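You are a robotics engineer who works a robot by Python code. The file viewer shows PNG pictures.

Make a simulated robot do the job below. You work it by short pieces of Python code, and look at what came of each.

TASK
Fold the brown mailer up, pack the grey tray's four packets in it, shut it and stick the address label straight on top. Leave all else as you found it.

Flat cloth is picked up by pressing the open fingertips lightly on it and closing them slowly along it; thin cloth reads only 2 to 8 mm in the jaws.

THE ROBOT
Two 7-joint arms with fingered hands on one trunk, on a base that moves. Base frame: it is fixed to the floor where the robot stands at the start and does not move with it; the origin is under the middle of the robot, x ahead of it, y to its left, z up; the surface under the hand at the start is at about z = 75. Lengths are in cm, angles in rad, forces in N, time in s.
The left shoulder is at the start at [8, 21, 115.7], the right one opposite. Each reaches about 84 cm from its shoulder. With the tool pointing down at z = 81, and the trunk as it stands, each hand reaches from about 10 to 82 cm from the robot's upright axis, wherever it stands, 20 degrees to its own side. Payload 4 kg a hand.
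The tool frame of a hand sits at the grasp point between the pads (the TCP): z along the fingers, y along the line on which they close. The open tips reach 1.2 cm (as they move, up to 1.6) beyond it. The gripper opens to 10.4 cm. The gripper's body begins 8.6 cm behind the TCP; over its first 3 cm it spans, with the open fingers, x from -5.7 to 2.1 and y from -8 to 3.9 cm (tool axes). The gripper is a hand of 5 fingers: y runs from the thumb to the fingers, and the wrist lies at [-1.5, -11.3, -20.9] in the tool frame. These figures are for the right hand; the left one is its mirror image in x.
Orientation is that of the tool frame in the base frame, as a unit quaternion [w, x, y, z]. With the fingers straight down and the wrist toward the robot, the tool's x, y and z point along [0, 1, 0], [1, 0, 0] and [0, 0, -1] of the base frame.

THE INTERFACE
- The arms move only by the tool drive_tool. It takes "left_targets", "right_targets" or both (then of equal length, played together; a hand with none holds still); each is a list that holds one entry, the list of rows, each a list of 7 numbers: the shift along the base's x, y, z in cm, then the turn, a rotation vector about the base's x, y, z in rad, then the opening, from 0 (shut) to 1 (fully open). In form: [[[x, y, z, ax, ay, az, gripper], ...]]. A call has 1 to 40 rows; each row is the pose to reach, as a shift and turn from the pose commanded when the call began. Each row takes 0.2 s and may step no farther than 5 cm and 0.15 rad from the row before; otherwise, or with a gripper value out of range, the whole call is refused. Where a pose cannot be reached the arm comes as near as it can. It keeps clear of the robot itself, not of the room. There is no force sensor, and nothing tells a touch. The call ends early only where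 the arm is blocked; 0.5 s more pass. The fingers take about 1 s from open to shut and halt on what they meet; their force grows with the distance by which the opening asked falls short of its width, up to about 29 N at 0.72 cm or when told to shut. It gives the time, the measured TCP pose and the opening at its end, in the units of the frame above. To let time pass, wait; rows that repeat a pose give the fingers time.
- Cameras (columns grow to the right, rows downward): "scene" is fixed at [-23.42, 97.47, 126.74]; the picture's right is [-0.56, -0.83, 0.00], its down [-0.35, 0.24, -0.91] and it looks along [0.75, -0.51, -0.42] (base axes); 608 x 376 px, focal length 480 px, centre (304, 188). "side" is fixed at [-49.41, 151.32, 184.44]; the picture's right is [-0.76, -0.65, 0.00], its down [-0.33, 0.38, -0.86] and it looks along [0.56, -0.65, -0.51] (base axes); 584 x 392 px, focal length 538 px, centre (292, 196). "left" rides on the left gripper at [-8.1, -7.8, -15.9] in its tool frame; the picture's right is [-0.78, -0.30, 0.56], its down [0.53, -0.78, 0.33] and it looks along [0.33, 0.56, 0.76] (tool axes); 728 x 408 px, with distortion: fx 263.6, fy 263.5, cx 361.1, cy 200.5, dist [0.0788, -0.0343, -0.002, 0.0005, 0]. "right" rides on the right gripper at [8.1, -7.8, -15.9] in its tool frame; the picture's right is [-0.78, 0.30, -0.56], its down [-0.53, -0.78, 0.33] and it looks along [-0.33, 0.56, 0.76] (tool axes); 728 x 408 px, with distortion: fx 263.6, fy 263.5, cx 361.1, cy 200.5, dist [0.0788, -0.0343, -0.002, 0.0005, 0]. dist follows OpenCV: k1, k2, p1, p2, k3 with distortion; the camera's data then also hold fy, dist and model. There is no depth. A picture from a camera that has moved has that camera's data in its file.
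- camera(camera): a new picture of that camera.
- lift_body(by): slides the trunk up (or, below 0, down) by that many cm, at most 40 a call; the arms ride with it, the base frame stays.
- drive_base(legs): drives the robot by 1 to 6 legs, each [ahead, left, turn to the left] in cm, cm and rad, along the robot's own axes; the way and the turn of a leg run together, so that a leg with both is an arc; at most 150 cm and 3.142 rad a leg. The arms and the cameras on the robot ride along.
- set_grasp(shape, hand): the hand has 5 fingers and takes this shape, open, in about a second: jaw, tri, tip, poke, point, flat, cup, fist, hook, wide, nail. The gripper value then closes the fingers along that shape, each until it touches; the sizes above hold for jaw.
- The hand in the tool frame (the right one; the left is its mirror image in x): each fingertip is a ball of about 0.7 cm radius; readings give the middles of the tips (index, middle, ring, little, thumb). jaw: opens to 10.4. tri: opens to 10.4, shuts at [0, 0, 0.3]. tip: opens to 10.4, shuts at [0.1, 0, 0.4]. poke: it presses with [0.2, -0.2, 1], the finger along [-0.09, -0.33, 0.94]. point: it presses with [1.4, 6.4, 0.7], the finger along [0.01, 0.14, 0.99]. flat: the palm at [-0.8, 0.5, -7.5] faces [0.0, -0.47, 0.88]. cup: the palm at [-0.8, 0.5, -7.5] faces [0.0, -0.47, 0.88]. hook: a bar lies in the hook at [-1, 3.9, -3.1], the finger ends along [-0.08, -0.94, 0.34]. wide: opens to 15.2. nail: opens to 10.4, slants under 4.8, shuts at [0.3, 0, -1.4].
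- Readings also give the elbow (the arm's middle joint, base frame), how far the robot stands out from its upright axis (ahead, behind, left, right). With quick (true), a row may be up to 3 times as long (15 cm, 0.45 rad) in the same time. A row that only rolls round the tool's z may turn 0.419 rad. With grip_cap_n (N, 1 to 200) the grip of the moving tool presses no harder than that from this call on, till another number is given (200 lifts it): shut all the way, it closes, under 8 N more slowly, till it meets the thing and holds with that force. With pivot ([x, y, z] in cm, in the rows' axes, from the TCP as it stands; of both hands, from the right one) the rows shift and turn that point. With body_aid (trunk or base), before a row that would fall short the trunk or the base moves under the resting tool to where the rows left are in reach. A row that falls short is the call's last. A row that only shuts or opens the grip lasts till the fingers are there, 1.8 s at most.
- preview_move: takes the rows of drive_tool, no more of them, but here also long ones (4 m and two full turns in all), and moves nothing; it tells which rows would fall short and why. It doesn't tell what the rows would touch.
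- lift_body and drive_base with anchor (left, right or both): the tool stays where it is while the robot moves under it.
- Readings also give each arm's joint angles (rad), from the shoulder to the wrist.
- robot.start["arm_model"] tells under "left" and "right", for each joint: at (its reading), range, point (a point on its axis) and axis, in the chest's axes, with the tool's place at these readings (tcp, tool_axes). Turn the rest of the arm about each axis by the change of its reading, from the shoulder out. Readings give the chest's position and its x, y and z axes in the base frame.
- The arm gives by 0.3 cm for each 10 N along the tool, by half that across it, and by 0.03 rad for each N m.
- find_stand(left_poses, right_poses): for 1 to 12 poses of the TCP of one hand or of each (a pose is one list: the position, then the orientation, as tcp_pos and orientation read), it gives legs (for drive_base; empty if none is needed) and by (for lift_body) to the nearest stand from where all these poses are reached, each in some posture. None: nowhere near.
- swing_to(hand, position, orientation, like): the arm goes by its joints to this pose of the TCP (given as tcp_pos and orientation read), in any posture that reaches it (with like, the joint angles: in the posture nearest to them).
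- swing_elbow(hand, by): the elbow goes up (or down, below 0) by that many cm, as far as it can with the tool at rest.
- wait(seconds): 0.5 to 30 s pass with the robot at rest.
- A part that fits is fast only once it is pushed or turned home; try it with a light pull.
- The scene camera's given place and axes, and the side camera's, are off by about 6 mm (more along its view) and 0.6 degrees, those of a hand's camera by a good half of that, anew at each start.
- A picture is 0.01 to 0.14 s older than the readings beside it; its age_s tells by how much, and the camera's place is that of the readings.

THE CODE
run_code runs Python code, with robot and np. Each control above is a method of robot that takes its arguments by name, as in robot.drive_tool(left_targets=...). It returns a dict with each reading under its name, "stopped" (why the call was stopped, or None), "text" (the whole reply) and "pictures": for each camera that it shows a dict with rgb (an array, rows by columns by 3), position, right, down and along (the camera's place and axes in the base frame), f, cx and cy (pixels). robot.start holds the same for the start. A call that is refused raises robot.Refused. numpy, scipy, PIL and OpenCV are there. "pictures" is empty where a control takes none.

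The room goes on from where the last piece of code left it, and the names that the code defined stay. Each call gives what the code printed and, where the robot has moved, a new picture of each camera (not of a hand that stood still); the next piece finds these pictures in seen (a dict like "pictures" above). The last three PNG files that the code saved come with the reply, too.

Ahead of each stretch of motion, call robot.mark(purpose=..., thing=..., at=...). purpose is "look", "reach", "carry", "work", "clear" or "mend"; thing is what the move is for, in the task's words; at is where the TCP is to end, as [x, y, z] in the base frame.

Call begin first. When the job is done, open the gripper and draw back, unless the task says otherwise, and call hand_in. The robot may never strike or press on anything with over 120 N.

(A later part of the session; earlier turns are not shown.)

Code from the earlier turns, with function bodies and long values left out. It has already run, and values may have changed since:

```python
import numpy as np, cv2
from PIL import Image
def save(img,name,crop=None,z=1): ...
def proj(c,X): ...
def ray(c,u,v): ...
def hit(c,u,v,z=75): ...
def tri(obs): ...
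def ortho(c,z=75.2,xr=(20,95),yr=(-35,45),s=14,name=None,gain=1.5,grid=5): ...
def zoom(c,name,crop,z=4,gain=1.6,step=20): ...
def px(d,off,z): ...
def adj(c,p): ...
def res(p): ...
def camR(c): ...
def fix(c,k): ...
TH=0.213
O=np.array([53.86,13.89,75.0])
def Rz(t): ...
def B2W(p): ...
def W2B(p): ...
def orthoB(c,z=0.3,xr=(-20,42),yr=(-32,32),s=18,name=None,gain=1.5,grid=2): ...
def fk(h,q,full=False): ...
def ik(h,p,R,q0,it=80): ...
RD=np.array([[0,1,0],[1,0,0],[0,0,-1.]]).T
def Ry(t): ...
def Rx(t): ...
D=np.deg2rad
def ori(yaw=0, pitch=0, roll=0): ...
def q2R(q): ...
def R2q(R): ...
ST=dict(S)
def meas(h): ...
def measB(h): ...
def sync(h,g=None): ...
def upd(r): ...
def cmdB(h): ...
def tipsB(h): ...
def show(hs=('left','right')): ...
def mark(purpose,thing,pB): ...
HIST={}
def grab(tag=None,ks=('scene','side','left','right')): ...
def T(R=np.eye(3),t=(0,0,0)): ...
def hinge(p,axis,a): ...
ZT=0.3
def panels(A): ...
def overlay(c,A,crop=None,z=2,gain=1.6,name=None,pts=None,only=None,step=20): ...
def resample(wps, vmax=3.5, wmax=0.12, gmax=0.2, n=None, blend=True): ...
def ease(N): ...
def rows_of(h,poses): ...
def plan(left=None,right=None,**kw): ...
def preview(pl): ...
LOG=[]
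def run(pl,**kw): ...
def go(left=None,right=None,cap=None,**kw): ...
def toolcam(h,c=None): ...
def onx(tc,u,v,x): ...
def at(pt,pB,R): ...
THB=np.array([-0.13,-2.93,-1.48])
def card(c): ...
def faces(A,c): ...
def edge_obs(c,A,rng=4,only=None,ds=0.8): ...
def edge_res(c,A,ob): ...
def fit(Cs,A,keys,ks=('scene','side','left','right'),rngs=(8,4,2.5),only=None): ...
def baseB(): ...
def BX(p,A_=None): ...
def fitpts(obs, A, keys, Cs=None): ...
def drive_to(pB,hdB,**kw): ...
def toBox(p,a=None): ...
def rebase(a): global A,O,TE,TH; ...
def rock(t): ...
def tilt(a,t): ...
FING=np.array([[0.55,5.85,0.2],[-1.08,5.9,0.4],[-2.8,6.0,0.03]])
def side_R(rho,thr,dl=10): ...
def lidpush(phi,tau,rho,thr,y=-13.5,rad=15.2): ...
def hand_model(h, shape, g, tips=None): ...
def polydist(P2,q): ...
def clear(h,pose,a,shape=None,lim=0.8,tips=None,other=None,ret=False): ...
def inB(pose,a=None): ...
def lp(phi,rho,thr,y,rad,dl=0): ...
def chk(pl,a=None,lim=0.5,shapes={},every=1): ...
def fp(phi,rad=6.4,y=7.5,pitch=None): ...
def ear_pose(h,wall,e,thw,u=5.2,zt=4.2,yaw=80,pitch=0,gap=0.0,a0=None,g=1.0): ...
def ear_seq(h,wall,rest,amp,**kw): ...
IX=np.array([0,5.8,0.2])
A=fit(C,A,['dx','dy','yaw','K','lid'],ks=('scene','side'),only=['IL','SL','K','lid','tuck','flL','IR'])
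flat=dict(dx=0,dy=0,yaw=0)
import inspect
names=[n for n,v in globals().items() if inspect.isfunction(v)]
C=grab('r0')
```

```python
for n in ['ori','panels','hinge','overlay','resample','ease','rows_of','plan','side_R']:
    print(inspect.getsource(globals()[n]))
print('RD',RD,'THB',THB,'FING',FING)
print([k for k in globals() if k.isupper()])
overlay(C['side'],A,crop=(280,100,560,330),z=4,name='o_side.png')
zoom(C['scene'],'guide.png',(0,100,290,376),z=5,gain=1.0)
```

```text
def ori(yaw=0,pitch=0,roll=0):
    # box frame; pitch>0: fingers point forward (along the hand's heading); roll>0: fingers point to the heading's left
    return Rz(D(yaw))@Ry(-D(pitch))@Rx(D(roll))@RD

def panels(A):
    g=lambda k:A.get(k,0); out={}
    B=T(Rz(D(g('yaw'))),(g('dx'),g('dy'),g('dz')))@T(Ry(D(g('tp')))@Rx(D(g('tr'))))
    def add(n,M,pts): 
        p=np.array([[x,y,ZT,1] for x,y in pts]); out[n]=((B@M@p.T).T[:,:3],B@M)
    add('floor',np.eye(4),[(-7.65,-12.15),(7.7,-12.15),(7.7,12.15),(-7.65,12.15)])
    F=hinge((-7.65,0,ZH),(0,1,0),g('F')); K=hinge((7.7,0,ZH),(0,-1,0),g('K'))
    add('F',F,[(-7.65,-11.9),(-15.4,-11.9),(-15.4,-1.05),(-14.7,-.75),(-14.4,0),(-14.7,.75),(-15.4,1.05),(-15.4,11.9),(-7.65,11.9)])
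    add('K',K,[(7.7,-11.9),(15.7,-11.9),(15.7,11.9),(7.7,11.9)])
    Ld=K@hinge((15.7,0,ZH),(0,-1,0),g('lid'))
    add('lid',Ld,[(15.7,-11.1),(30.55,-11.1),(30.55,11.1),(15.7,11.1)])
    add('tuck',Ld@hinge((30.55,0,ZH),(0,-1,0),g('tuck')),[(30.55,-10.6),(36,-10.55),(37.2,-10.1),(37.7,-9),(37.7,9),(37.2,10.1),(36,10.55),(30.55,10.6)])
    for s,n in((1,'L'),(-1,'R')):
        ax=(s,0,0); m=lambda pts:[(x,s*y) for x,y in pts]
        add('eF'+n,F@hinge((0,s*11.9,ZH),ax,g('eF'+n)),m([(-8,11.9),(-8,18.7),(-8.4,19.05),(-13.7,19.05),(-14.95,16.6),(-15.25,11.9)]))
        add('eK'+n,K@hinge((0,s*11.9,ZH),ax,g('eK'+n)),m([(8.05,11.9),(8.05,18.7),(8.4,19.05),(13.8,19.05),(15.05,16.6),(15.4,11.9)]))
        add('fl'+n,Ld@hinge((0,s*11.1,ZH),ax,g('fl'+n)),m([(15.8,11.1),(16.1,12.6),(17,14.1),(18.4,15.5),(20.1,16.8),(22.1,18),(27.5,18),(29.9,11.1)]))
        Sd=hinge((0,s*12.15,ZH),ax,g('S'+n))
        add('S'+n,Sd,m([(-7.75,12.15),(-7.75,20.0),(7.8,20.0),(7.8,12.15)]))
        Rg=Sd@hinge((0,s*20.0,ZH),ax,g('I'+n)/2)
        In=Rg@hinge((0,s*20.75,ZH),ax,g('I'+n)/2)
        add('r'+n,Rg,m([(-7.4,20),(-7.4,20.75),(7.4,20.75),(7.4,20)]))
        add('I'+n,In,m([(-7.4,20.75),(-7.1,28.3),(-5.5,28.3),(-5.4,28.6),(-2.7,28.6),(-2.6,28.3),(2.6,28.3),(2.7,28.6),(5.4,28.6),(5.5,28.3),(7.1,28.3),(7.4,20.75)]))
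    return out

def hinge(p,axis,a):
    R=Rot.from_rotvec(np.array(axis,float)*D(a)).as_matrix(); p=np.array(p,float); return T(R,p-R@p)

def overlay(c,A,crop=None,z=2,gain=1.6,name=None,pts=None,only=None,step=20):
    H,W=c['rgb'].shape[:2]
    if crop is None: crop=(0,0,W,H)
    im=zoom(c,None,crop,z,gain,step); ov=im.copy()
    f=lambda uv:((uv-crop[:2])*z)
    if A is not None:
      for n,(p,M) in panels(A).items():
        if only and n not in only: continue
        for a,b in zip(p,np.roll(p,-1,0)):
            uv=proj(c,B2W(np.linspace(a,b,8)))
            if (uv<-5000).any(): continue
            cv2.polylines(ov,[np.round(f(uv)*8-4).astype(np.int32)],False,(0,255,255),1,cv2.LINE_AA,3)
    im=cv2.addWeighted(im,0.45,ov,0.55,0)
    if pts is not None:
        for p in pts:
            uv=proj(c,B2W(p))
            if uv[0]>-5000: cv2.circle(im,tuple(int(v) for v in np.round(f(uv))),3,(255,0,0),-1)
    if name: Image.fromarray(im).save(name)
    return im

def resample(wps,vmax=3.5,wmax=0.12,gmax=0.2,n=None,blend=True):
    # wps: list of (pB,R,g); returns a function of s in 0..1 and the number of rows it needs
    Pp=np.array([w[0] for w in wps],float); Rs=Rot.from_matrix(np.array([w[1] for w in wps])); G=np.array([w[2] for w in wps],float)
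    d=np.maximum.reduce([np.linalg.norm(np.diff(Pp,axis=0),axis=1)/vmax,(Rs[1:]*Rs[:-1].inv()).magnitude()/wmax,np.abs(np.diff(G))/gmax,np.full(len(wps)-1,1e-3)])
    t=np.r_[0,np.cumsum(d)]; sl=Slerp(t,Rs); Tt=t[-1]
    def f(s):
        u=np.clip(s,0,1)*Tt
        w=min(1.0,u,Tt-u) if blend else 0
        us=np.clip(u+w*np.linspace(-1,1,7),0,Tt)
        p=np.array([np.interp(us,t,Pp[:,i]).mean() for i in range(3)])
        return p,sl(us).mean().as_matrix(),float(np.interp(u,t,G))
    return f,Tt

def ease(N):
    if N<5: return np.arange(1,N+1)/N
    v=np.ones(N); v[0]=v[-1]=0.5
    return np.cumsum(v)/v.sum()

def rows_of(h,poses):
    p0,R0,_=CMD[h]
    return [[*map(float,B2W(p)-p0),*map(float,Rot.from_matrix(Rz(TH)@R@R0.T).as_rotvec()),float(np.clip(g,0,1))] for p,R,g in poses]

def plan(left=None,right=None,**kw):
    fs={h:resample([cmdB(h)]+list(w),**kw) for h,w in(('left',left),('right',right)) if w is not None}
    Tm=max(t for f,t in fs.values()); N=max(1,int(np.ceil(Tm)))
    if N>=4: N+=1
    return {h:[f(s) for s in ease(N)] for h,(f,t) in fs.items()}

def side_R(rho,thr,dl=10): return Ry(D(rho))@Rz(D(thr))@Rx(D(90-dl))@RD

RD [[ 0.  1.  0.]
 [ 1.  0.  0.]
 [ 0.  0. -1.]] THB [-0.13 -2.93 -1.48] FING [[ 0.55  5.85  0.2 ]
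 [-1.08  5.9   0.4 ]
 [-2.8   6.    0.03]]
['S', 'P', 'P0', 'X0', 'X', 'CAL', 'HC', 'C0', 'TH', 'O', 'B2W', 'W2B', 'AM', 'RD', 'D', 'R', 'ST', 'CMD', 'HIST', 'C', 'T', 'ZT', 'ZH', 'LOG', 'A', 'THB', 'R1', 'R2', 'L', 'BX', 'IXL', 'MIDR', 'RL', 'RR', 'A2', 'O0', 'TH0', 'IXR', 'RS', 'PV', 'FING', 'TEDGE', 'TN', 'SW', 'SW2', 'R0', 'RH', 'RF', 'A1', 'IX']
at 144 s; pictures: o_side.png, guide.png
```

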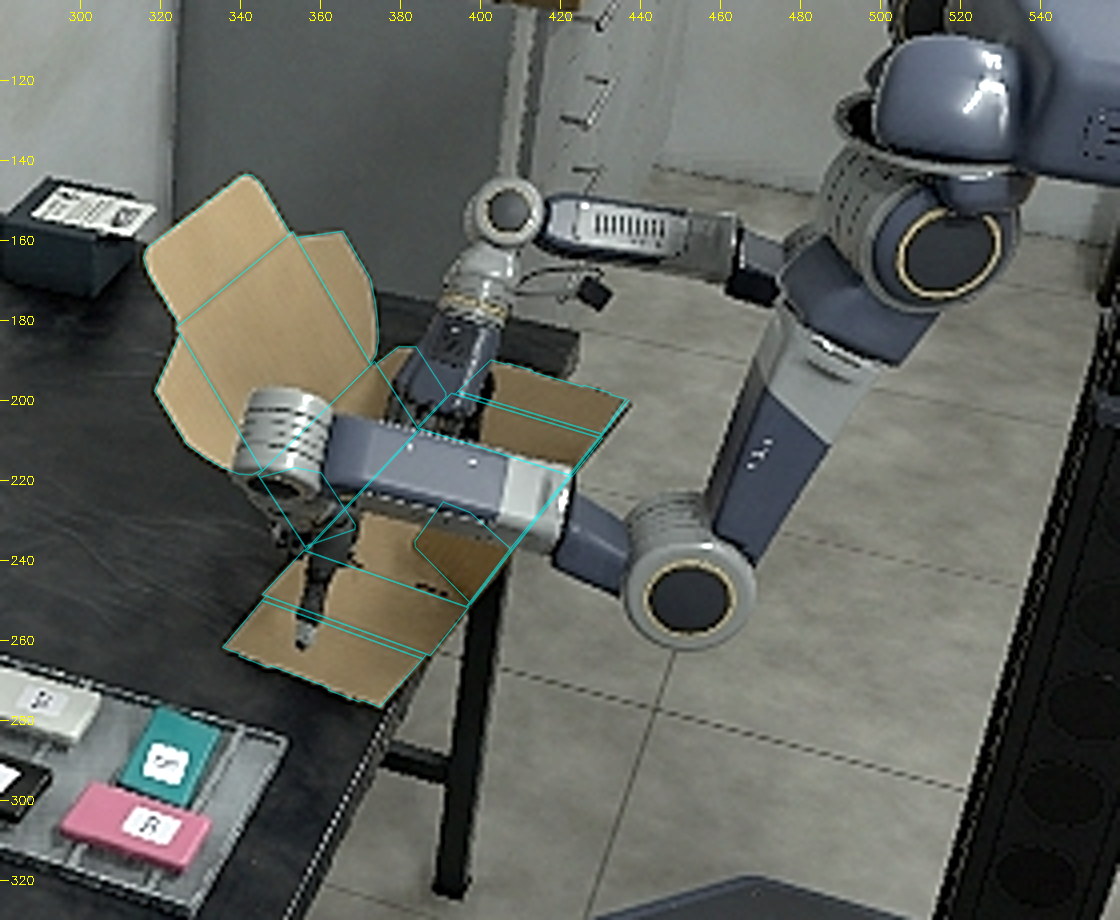

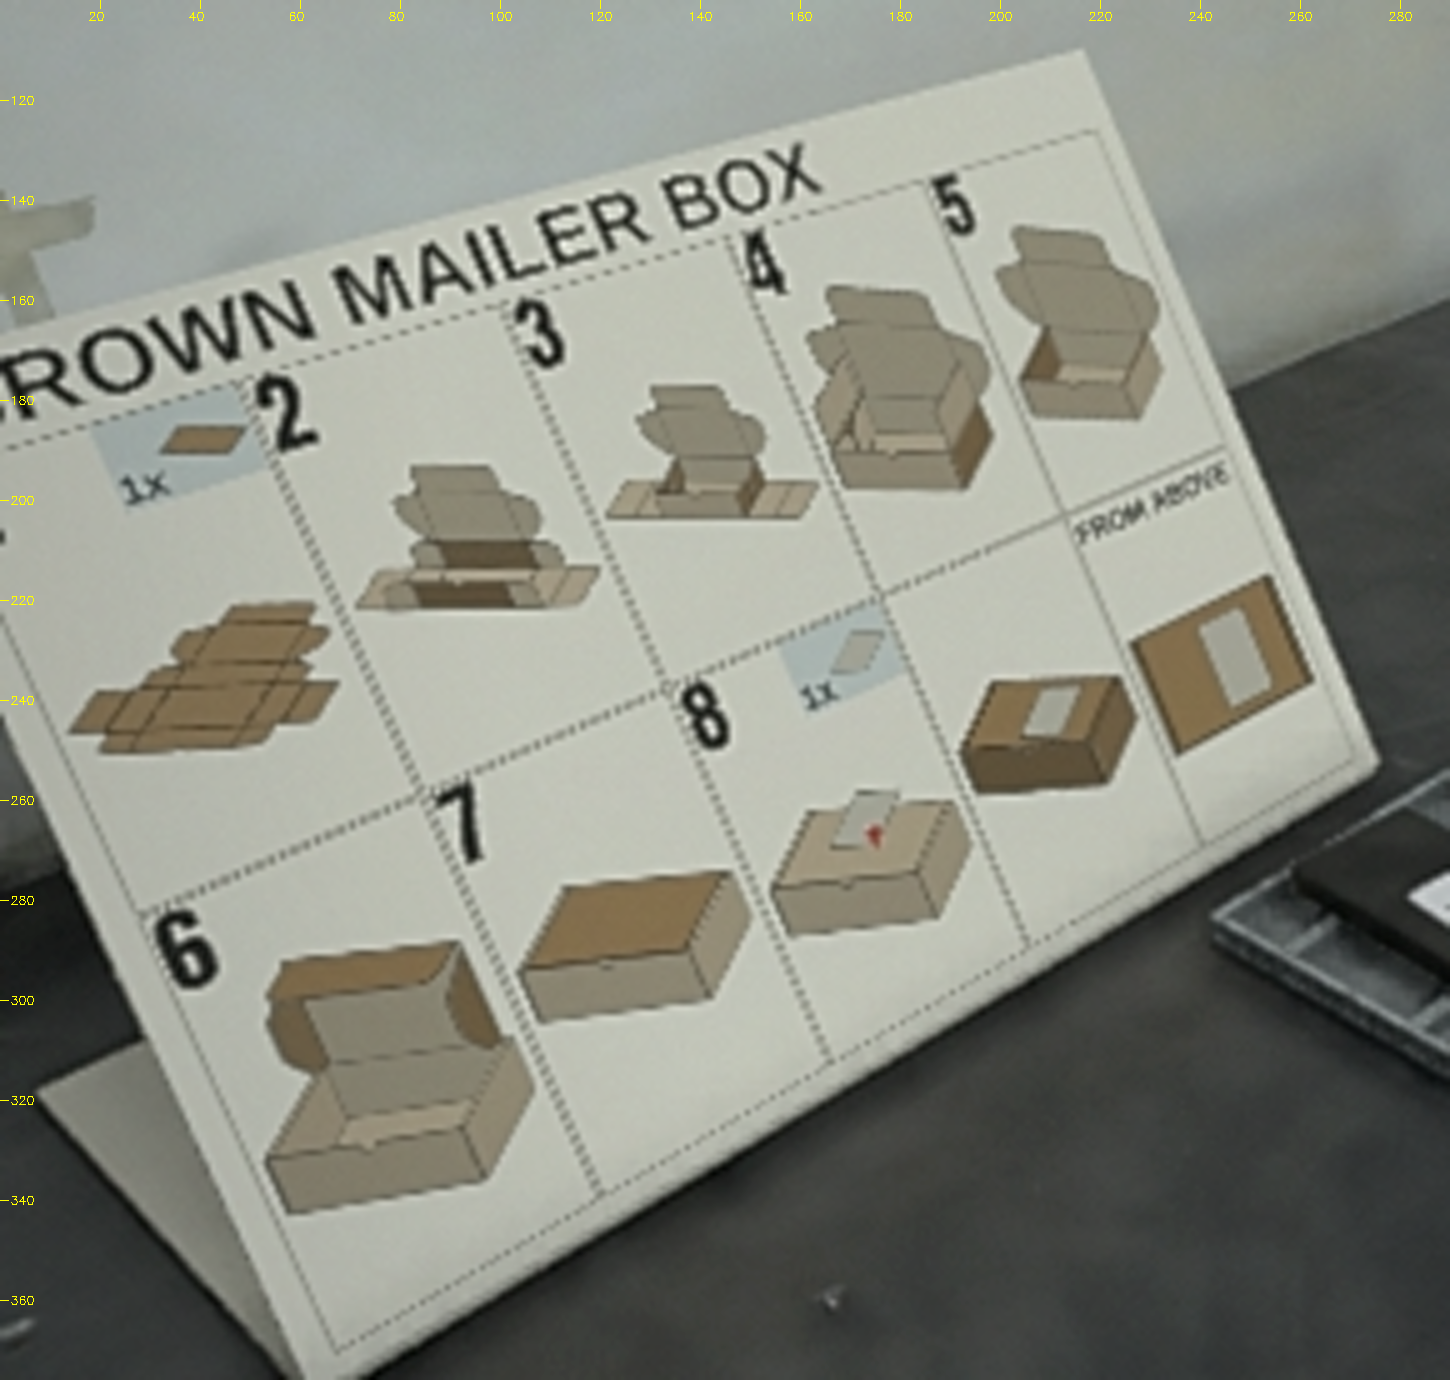

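```python
def mont(items,name,z=1,gain=1.5,cols=2):
    ims=[]
    for c,crop in items:
        ims.append(zoom(c,None,crop,z,gain,40))
    h=max(i.shape[0] for i in ims); w=max(i.shape[1] for i in ims)
    rows=(len(ims)+cols-1)//cols
    M=np.zeros((h*rows,w*cols,3),np.uint8)
    for k,i in enumerate(ims): M[(k//cols)*h:(k//cols)*h+i.shape[0],(k%cols)*w:(k%cols)*w+i.shape[1]]=i
    Image.fromarray(M).save(name)
full=(0,0,728,408)
mont([(HIST[t]['left'],full) for t in ('earFL','earFL2','earKL','earKL2')],'m1.png')
mont([(HIST[t]['right'],full) for t in ('earFL','earFL2','earKL','earKL2')],'m2.png')
mont([(HIST[t][k],full) for t in ('back170','front137') for k in ('left','right')],'m3.png')
for l in LOG[-16:]:
    d={x.split(':')[0]:x.split(':',1)[1] for x in l.split('\n') if ':' in x}
    print(d.get('clock'),d.get('left_tcp_pos'),d.get('left_shape'),d.get('left_fingertips'))
```

```text
67.5  [26.43, 9.05, 76.33]  nail  [[0.03, 4.85, 0.47], [0.91, -0.44, -5.01], [2.49, -0.69, -5.69], [3.56, -0.74, -6.33], [0.08, -4.91, 0.25]]
 70.0  [23.6, 29.89, 76.27]  nail  [[-0.04, 5.1, 0.42], [0.94, -0.41, -4.76], [2.44, -0.72, -5.45], [3.65, -0.81, -6.13], [-0.02, -5.33, 0.31]]
 72.9  [23.56, 29.9, 76.26]  nail  [[-0.04, 5.1, 0.42], [0.94, -0.41, -4.76], [2.44, -0.72, -5.45], [3.65, -0.81, -6.13], [-0.03, -5.16, 0.35]]
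 74.8  [23.64, 30.02, 76.29]  nail  [[-0.04, 5.1, 0.42], [0.94, -0.41, -4.76], [2.44, -0.72, -5.45], [3.65, -0.81, -6.13], [-0.03, -5.17, 0.16]]
 78.2  [23.65, 29.94, 76.28]  nail  [[0.0, 5.01, 0.41], [0.94, -0.41, -4.76], [2.44, -0.72, -5.45], [3.65, -0.81, -6.13], [-0.03, -5.17, 0.16]]
 87.9  [12.23, 8.86, 75.67]  nail  [[-0.11, 2.93, -1.4], [0.94, -0.41, -4.76], [2.44, -0.72, -5.45], [3.59, -0.83, -6.22], [-0.1, -2.87, -1.48]]
 92.6  [25.78, 12.01, 79.38]  nail  [[-0.11, 2.93, -1.4], [0.94, -0.41, -4.76], [2.44, -0.72, -5.45], [3.59, -0.83, -6.22], [-0.05, -3.03, -1.43]]
 93.5  [26.64, 12.45, 78.99]  nail  [[-0.11, 2.93, -1.4], [0.94, -0.41, -4.76], [2.44, -0.72, -5.45], [3.59, -0.83, -6.22], [-0.17, -2.98, -1.46]]
 120.4  [18.42, 10.76, 79.74]  nail  [[-0.11, 2.93, -1.4], [0.94, -0.41, -4.76], [2.44, -0.72, -5.45], [3.59, -0.83, -6.22], [-0.08, -3.0, -1.48]]
 124.0  [11.81, 25.98, 79.55]  nail  [[-0.02, 5.48, 0.42], [0.94, -0.41, -4.76], [2.44, -0.72, -5.45], [3.59, -0.83, -6.22], [0.04, -5.93, 0.13]]
 126.4  [19.58, 18.85, 79.43]  nail  [[-0.05, 5.91, 0.24], [0.94, -0.41, -4.76], [2.44, -0.72, -5.45], [3.59, -0.83, -6.22], [0.04, -5.93, 0.13]]
 127.5  [17.53, 16.42, 79.29]  nail  [[-0.01, 5.8, 0.22], [0.94, -0.41, -4.76], [2.44, -0.72, -5.45], [3.59, -0.83, -6.22], [0.04, -5.93, 0.13]]
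 135.6  [36.01, 30.38, 79.4]  nail  [[-0.01, 5.8, 0.22], [0.94, -0.41, -4.76], [2.44, -0.72, -5.45], [3.59, -0.83, -6.22], [0.04, -5.93, 0.13]]
 138.7  [30.94, 20.02, 79.33]  nail  [[0.09, 5.33, 0.31], [0.94, -0.41, -4.76], [2.44, -0.72, -5.45], [3.59, -0.83, -6.22], [0.04, -5.93, 0.13]]
 141.7  [32.85, 19.17, 79.34]  nail  [[-0.11, 4.79, 0.49], [0.94, -0.41, -4.76], [2.44, -0.72, -5.45], [3.59, -0.83, -6.22], [0.04, -5.93, 0.13]]
 143.8  [26.49, 28.03, 79.79]  nail  [[0.0, 5.8, 0.2], [0.94, -0.41, -4.76], [2.44, -0.72, -5.45], [3.59, -0.83, -6.22], [0.04, -5.93, 0.13]]
at 144 s; pictures: m1.png, m2.png, m3.png
```

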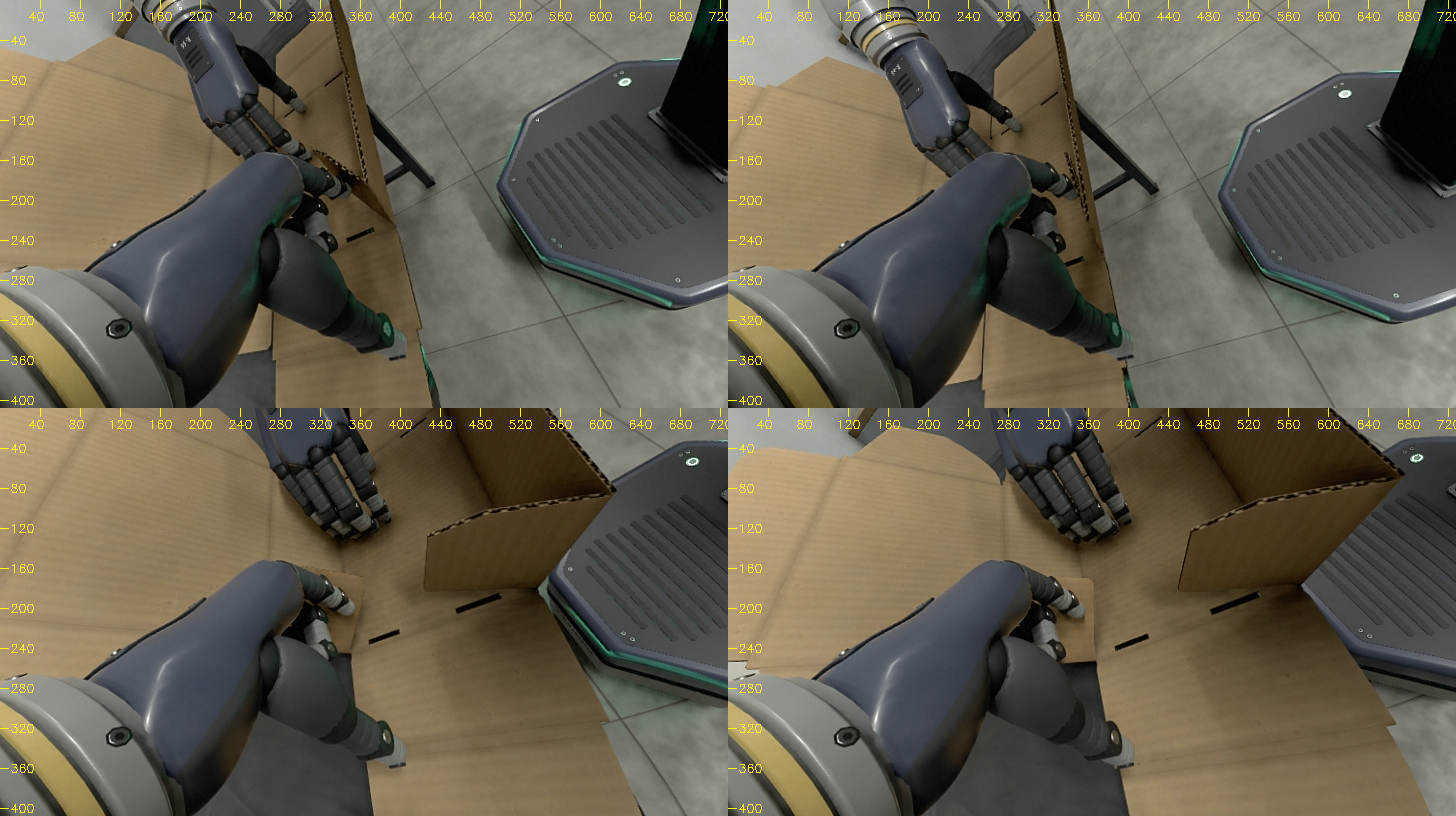

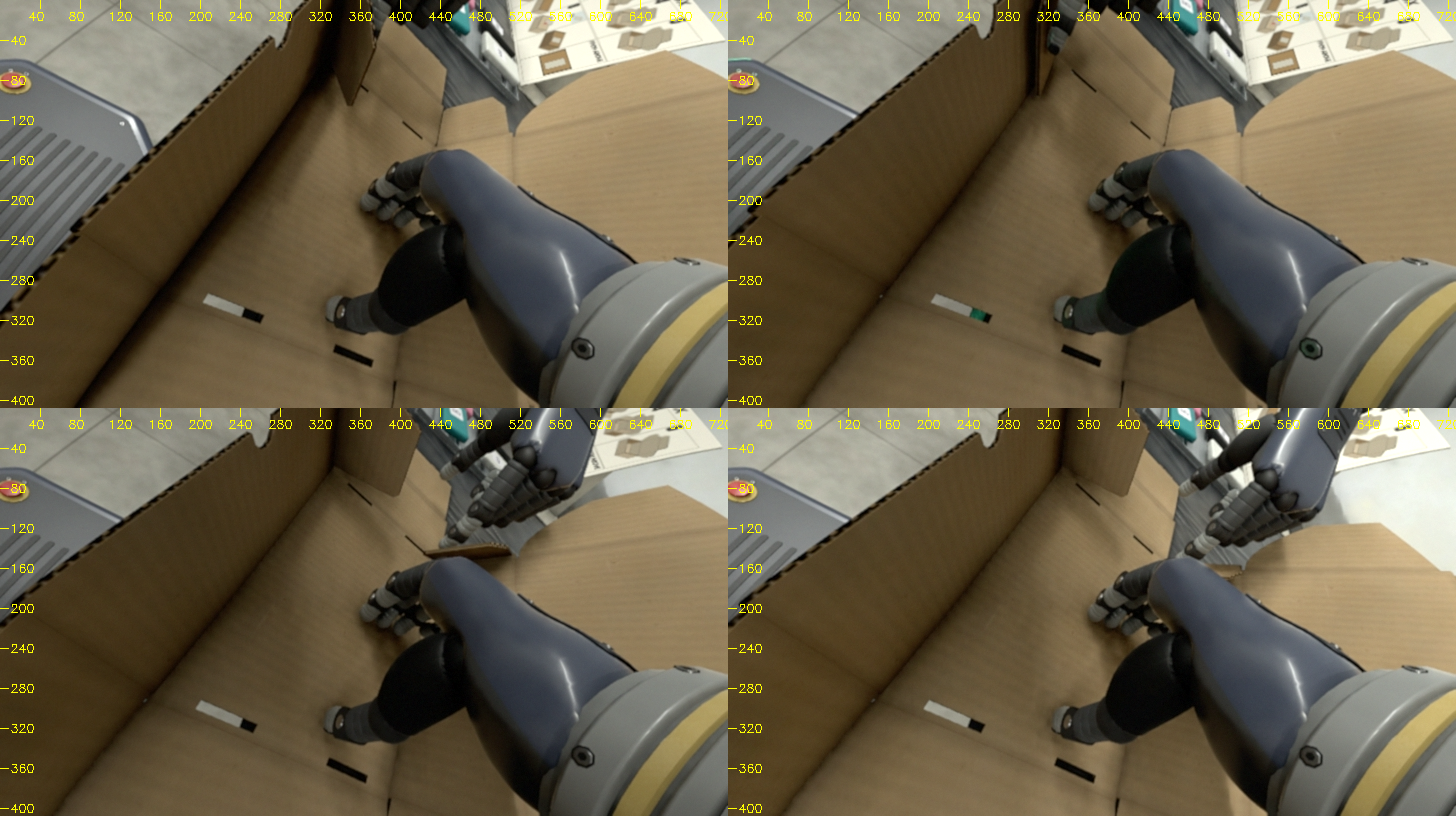

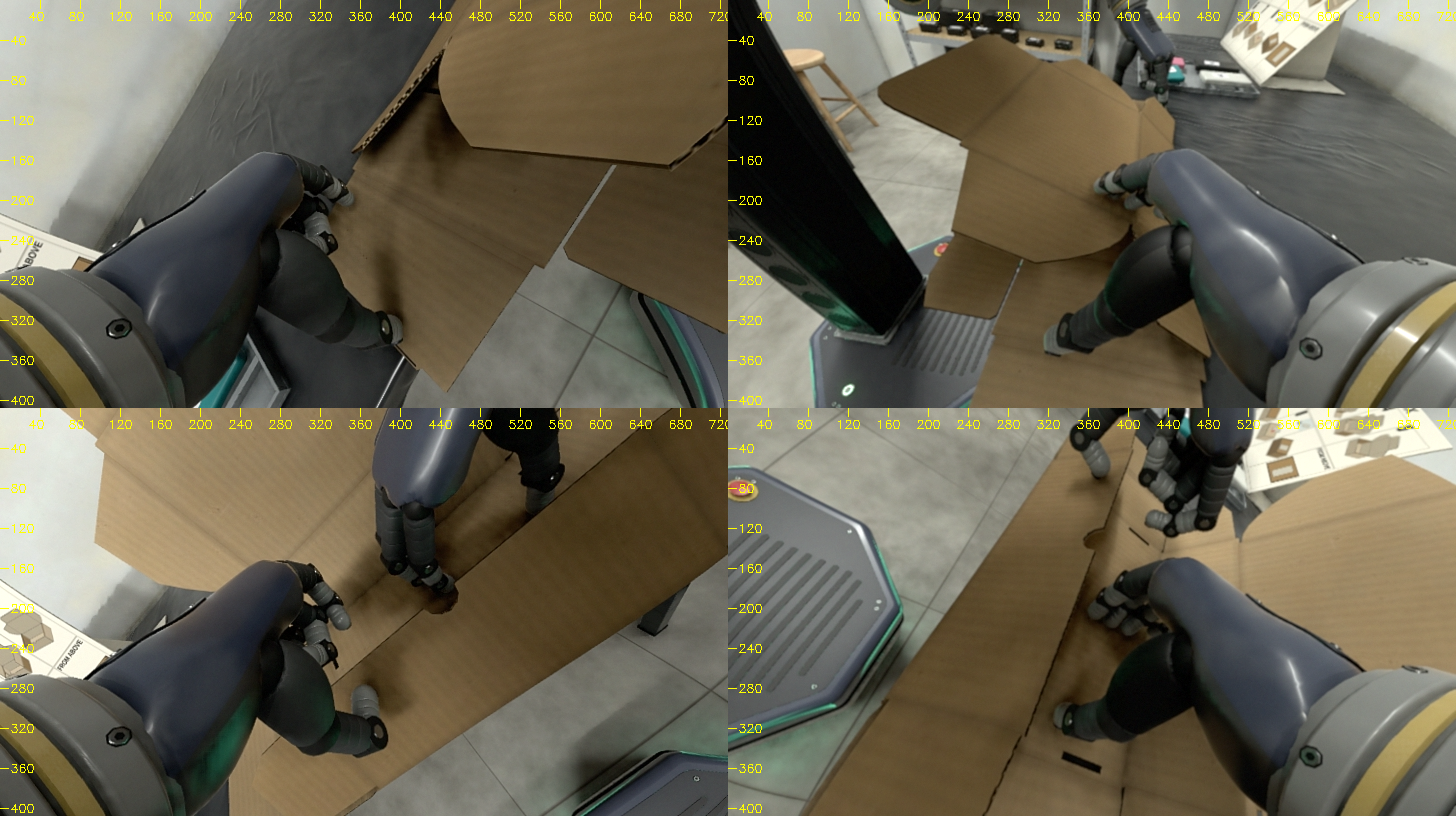

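```python
def ear_in(e,yaw,u=4.8,zt=6.3,gap=0.0,thw=66.5,g=1.0):
    a=dict(A,F=thw,eFL=e); pp,M=panels(a)['eFL']
    vs=np.linspace(1,7,61); pts=np.array([(M@[-(7.7+v),11.9+u,ZT,1])[:3]+M[:3,2]*(0.7+gap) for v in vs]); c=pts[np.argmin(abs(pts[:,2]-zt))]
    R=Rz(D(A['yaw']))@ori(yaw,0)
    return (at(IX,c,R),R,g),a,c
seq=[]
R_=ori(-82,0)
w0=[(at(IX,BX([-0.2,12.3,6.3]),R_),R_,1.0),(at(IX,BX([-0.9,8.6,6.4]),R_),R_,1.0)]
for w in w0: print(np.round(w[0],1),clear('left',w,A,other=(cmdB('right'),'jaw')))
for e,yaw,gap in[(103,-78,1.0),(85,-70,0),(65,-58,0),(45,-45,0),(25,-32,0),(8,-22,0)]:
    ps,a,c=ear_in(e,yaw,gap=gap); seq.append(ps)
    print(e,np.round(c,1),np.round(ps[0],1),clear('left',ps,a,other=(cmdB('right'),'jaw')))
for phi in(62,75,90,110,125,140,150,158,163):
    ps=inB(fp(phi,6.4,7.0)); a=dict(A,F=max(phi,66),eFL=5)
    print(phi,np.round(ps[0],1),clear('left',ps,a,other=(cmdB('right'),'jaw')),'| R',clear('right',(measB('right')[0],cmdB('right')[1],0.7),a,tips=ST['right_fingertips']))
```

```text
[-0.1 17.4  6.5] 
[-1.  13.8  6.6] 
103 [-4.9  8.7  6.3] [-5.9 14.4  6.5] mdP-eFL:0.8 mdM-eFL:0.8
85 [-4.1 11.1  6.3] [-5.9 16.6  6.5] ixT-eFL:0.1 ixM-eFL:0.2
65 [-4.2 12.8  6.3] [-7.1 17.8  6.5] ixT-eFL:0.1 ixM-eFL:0.3
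45 [-4.9 14.3  6.3] [-8.9 18.6  6.5] ixT-eFL:0.1 ixM-eFL:0.4
25 [-6.2 15.6  6.3] [-11.   18.9   6.5] ixT-eFL:0.1 ixM-eFL:0.5
8 [-7.6 16.3  6.3] [-12.9  18.7   6.5] ixT-eFL:0.0 ixM-eFL:0.5
62 [-7.7  6.2  5. ] thT-F:0.5 | R ixT-floor:0.1 mdT-floor:0.2 thT-floor:0.3 ixT-table:0.4 mdT-table:0.5 thT-table:0.6 rgT-floor:0.6
75 [-6.5  6.2  5.6] thT-F:0.1 | R ixT-floor:0.1 mdT-floor:0.2 thT-floor:0.3 ixT-table:0.4 mdT-table:0.5 thT-table:0.6 rgT-floor:0.6
90 [-4.9  6.1  5.9] thT-F:0.1 | R ixT-floor:0.1 mdT-floor:0.2 thT-floor:0.3 ixT-table:0.4 mdT-table:0.5 thT-table:0.6 rgT-floor:0.6
110 [-2.7  6.   5.7] thT-F:0.2 | R ixT-floor:0.1 mdT-floor:0.2 thT-floor:0.3 ixT-table:0.4 mdT-table:0.5 thT-table:0.6 rgT-floor:0.6
125 [-1.1  6.   5. ] thT-F:0.2 | R ixT-floor:0.1 mdT-floor:0.2 thT-floor:0.3 ixT-table:0.4 mdT-table:0.5 thT-table:0.6 rgT-floor:0.6
140 [0.2 5.9 3.9] thT-F:0.3 | R ixT-floor:0.1 mdT-floor:0.2 thT-floor:0.3 ixT-table:0.4 mdT-table:0.5 thT-table:0.6 rgT-floor:0.6
150 [1.  5.9 3.1] thT-F:0.3 | R ixT-floor:0.1 mdT-floor:0.2 thT-floor:0.3 ixT-table:0.4 mdT-table:0.5 thT-table:0.6 rgT-floor:0.6
158 [1.5 5.9 2.4] thT-F:0.3 | R ixT-floor:0.1 mdT-floor:0.2 thT-floor:0.3 ixT-table:0.4 mdT-table:0.5 thT-table:0.6 rgT-floor:0.6
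163 [1.8 5.8 1.9] thT-F:0.3 | R ixT-floor:0.1 mdT-floor:0.2 thT-floor:0.3 ixT-table:0.4 mdT-table:0.5 thT-table:0.6 rgT-floor:0.6
at 144 s; pictures: none, as the robot has not moved
```

```python
pl=plan(left=w0+seq,vmax=2.6,wmax=0.12)
print(len(pl['left']))
r=robot.preview_move(left_targets=[rows_of('left',pl['left'])]); print(r['text'][:300])
mark('work','mailer front ear',seq[-1][0])
r=run(pl); show(['left'])
C=grab('unfoldFL')
a=dict(A,eFL=10)
overlay(C['left'],a,z=2,name='o_left.png'); overlay(C['right'],a,crop=(200,0,520,200),z=4,name='o_right.png'); overlay(C['scene'],a,crop=(400,120,608,300),z=5,name='o_scene.png')
```

```text
15
every row is in reach
left fingertips at the last pose, as now bent (base frame): [[18.0, 20.4, 81.4], [12.2, 22.8, 86.2], [12.2, 24.4, 87.0], [12.4, 25.5, 87.8], [6.6, 23.2, 81.3]]
left nail tcpB [-13.    18.66   6.58] err [-0.14 -0.03  0.08] rot err [ 0.002 -0.004 -0.   ] w 9.89
   tips tool [[-0.12, 5.93, 0.16], [0.94, -0.41, -4.76], [2.44, -0.72, -5.45], [3.59, -0.83, -6.22], [0.04, -5.93, 0.13]]
   tips B [[-7.65, 16.09, 6.43], [-13.0, 19.67, 11.34], [-12.67, 21.17, 12.04], [-12.29, 22.26, 12.81], [-18.38, 21.15, 6.44]]
   q [1.154, -0.548, -0.475, 2.189, 0.379, -1.492, -1.274] elbowB [-41.6   1.7  22.2]
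base [-41.8  -3.5] 0.089 chest z 121.69 t 148.1
at 148 s; pictures: scene, left, side, o_left.png, o_right.png, o_scene.png
```

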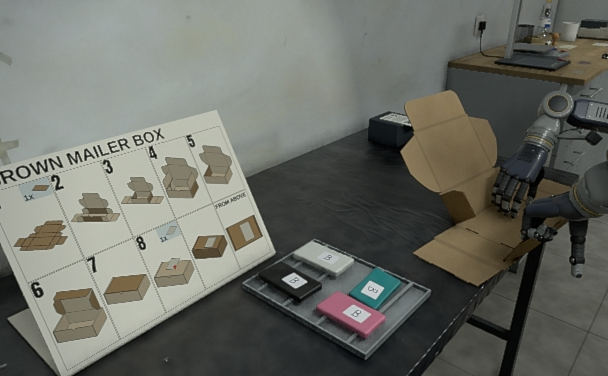

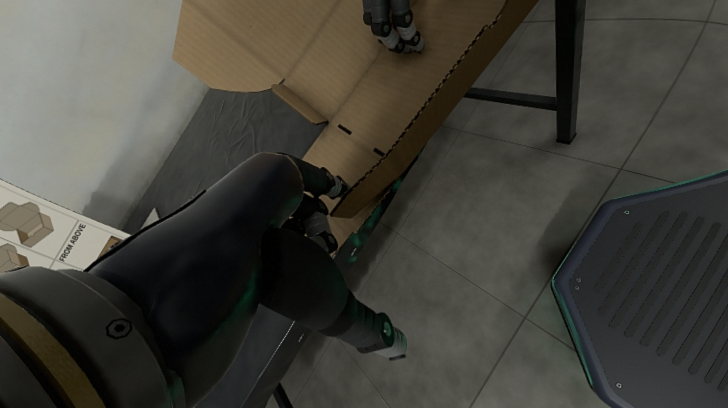

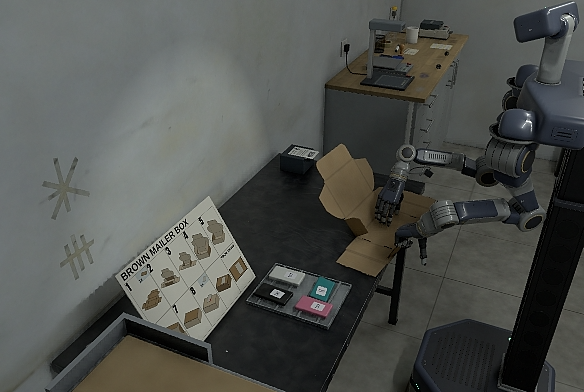

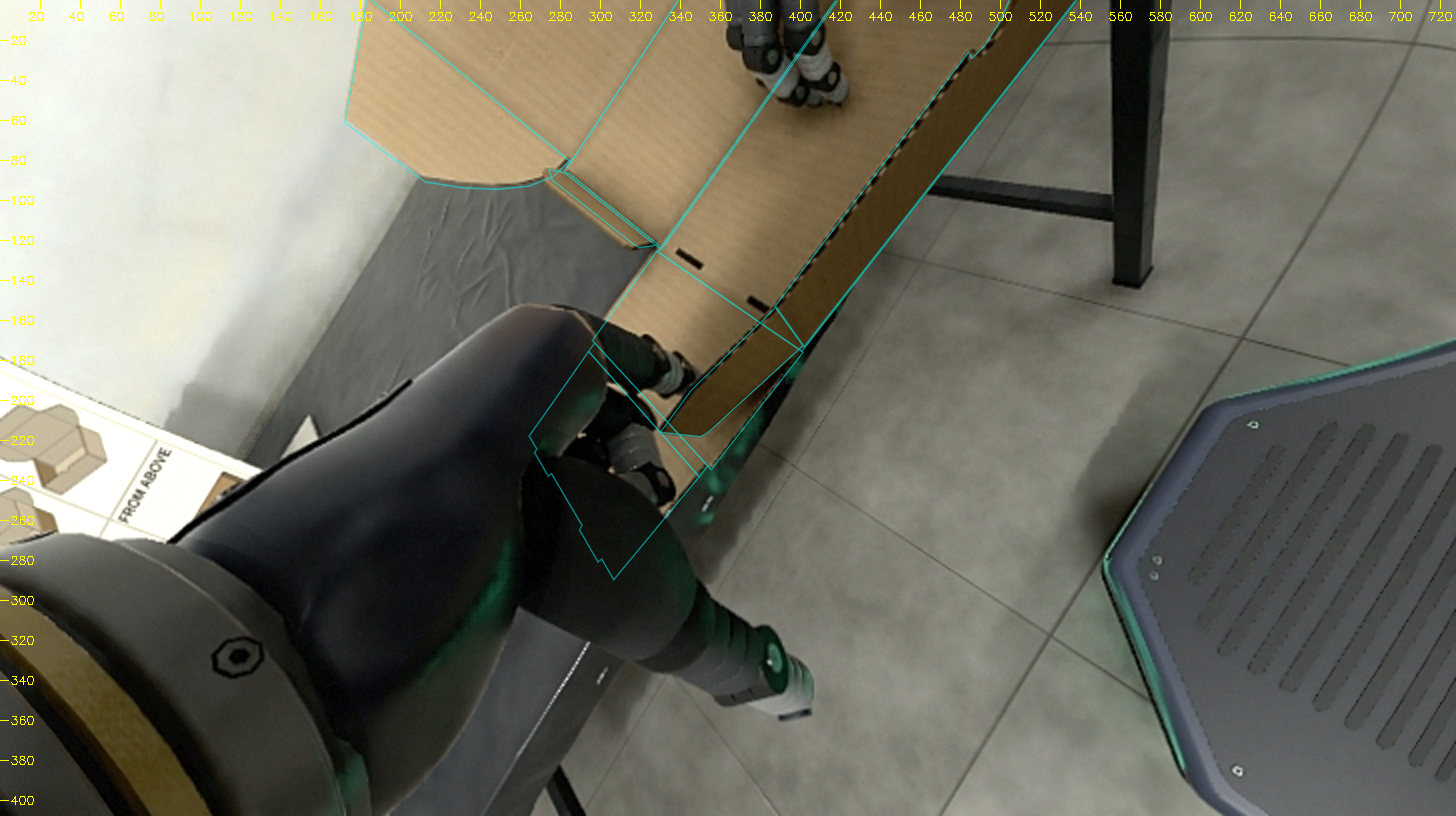

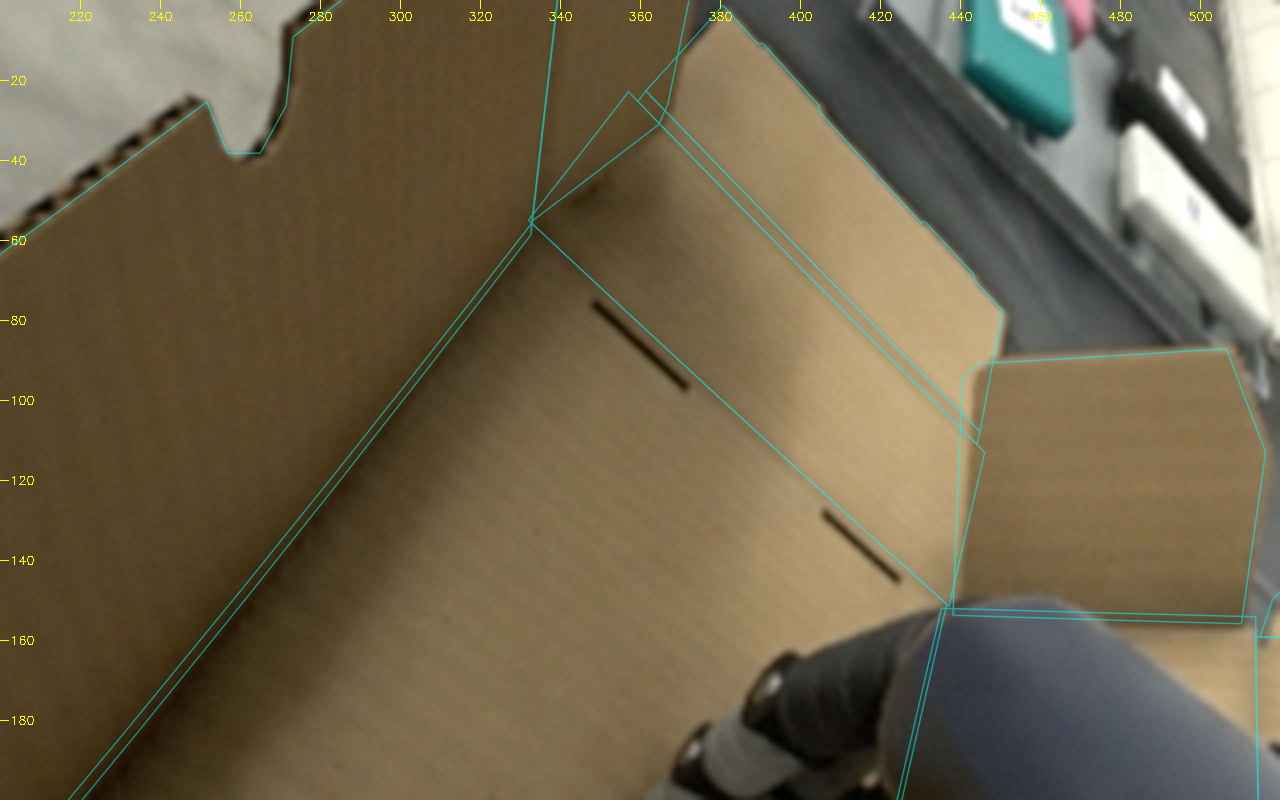

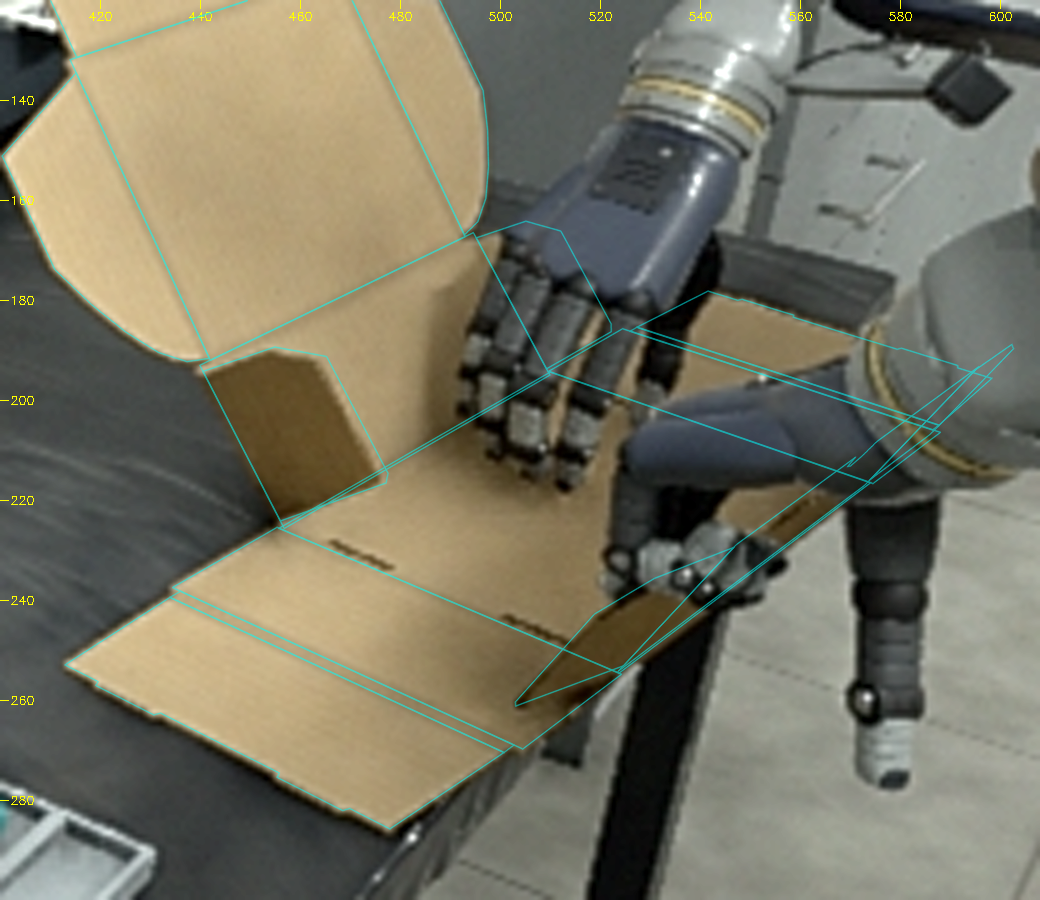

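```python
A['eFL']=12
def fp2(phi,rad=6.5,y=6.5,pitch=None,th=(0,-3.4,0.3),g=0.72,yaw=-14):
    u=np.array([-np.cos(D(phi)),0,np.sin(D(phi))]); n=np.array([np.sin(D(phi)),0,np.cos(D(phi))])
    c=np.array([-7.65,y,0.15])+u*rad-n*0.87
    R=ori(yaw,np.interp(phi,[60,110,160],[18,16,8]) if pitch is None else pitch)
    return inB((at(th,c,R),R,g))
def hm_tips(g): 
    h=np.interp(g,[0.635,0.84,1],[2.1,5.2,5.85]); return [[0,h,0.35],[0.94,-0.41,-4.76],[2.44,-0.72,-5.45],[3.59,-0.83,-6.22],[0,-h,0.3]]
R_=ori(-21,8)
w=[(np.array([-10.3,14.0,6.3]),R_,0.88)]+[fp2(p) for p in(56,75,90,110,125,140,150,158)]
for ps,phi in zip(w,(66,66,75,90,110,125,140,150,158)):
    a=dict(A,F=phi,eFL=12 if phi<140 else 0)
    print(phi,np.round(ps[0],1),clear('left',ps,a,tips=hm_tips(ps[2]),other=(cmdB('right'),'jaw')))
pl=plan(left=w,vmax=2.2,wmax=0.1); print(len(pl['left']))
for ps in pl['left'][:8]: print(np.round(ps[0],1),round(ps[2],2),clear('left',ps,A,tips=hm_tips(ps[2])))
```

```text
66 [-10.3  14.    6.3] 
66 [-8.3  5.5  6.4] thP-F:0.4 thM-F:0.7
75 [-6.5  5.4  7.5] thM-F:-0.2 thP-F:-0.0 thT-F:0.0
90 [-4.8  5.4  7.9] thT-F:0.0 thM-F:0.0 thP-F:0.3
110 [-2.5  5.3  7.8] thT-F:0.0 thM-F:0.4 thP-F:0.8
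125 [-0.9  5.2  7.1] thT-F:0.0 thM-F:0.6
140 [0.6 5.1 5.9] thT-F:0.0 thM-F:0.7
150 [1.4 5.1 5. ] thT-F:0.0 ixM-other:rgP:2.7
158 [1.9 5.  4.2] thT-F:0.0 ixM-other:rgP:2.6
13
[-12.3  17.7   6.5] 0.98 ixT-eFL:0.3 ixM-eFL:0.7
[-11.3  15.8   6.4] 0.93 
[-10.4  13.9   6.3] 0.88 
[-9.8 11.8  6.3] 0.84 
[-9.3  9.7  6.3] 0.8 
[-8.8  7.6  6.4] 0.76 
[-7.9  6.1  6.7] 0.72 thP-F:0.1 thM-F:0.3 thT-F:0.7
[-6.3  5.4  7.3] 0.72 thT-F:-0.7 thM-F:-0.4 thP-F:-0.1
at 148 s; pictures: none, as the robot has not moved
```

```python
w=[(np.array([-10.3,14.0,6.3]),R_,0.88)]+[fp2(p,pitch=pt) for p,pt in((56,22),(75,24),(90,22),(110,17),(125,14),(140,11),(152,9))]
pl=plan(left=w,vmax=2.0,wmax=0.1); print(len(pl['left']))
r=robot.preview_move(left_targets=[rows_of('left',pl['left'])]); print(r['text'][:100])
mark('work','mailer front wall',w[-1][0])
r=run(pl); show()
C=grab('front152')
a=dict(A,F=152,eFL=0)
overlay(C['left'],a,z=2,name='o_left.png'); overlay(C['right'],a,z=2,name='o_right.png'); overlay(C['scene'],a,crop=(400,120,608,300),z=5,name='o_scene.png')
```

```text
14
every row is in reach
left fingertips at the last pose, as now bent (base frame): [[34.8, 10.3, 80.6
left nail tcpB [1.2  5.35 4.85] err [-0.31  0.29  0.05] rot err [0.006 0.01  0.003] w 7.63
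   tips tool [[-0.02, 4.49, 0.38], [0.94, -0.41, -4.76], [2.44, -0.72, -5.45], [3.59, -0.83, -6.22], [0.12, -5.06, 0.13]]
   tips B [[5.51, 4.07, 5.13], [0.41, 6.54, 9.5], [0.44, 8.1, 10.15], [0.55, 9.26, 10.89], [-3.55, 6.86, 3.99]]
   q [1.548, -0.951, -1.035, 1.829, -0.035, -0.913, -1.258] elbowB [-35.2  -7.2  30.3]
right jaw tcpB [ 1.93 -5.6   1.52] err [ 0.22 -0.01  0.8 ] rot err [ 0.011 -0.009 -0.004] w 7.01
   tips tool [[0.49, 4.28, 0.44], [-1.2, 4.34, 0.26], [-2.7, 4.48, 0.01], [-4.35, 4.6, -1.38], [-0.13, -4.53, 0.2]]
   tips B [[1.54, -1.3, 1.12], [3.23, -1.28, 1.32], [4.73, -1.18, 1.58], [6.37, -1.11, 2.99], [1.96, -10.13, 1.27]]
   q [0.487, 0.319, -0.77, 1.419, 0.826, -1.396, -1.211] elbowB [-24.6 -28.   18.2]
base [-41.8  -3.5] 0.089 chest z 121.86 t 151.4
at 151 s; pictures: scene, left, side, o_left.png, o_right.png, o_scene.png
```

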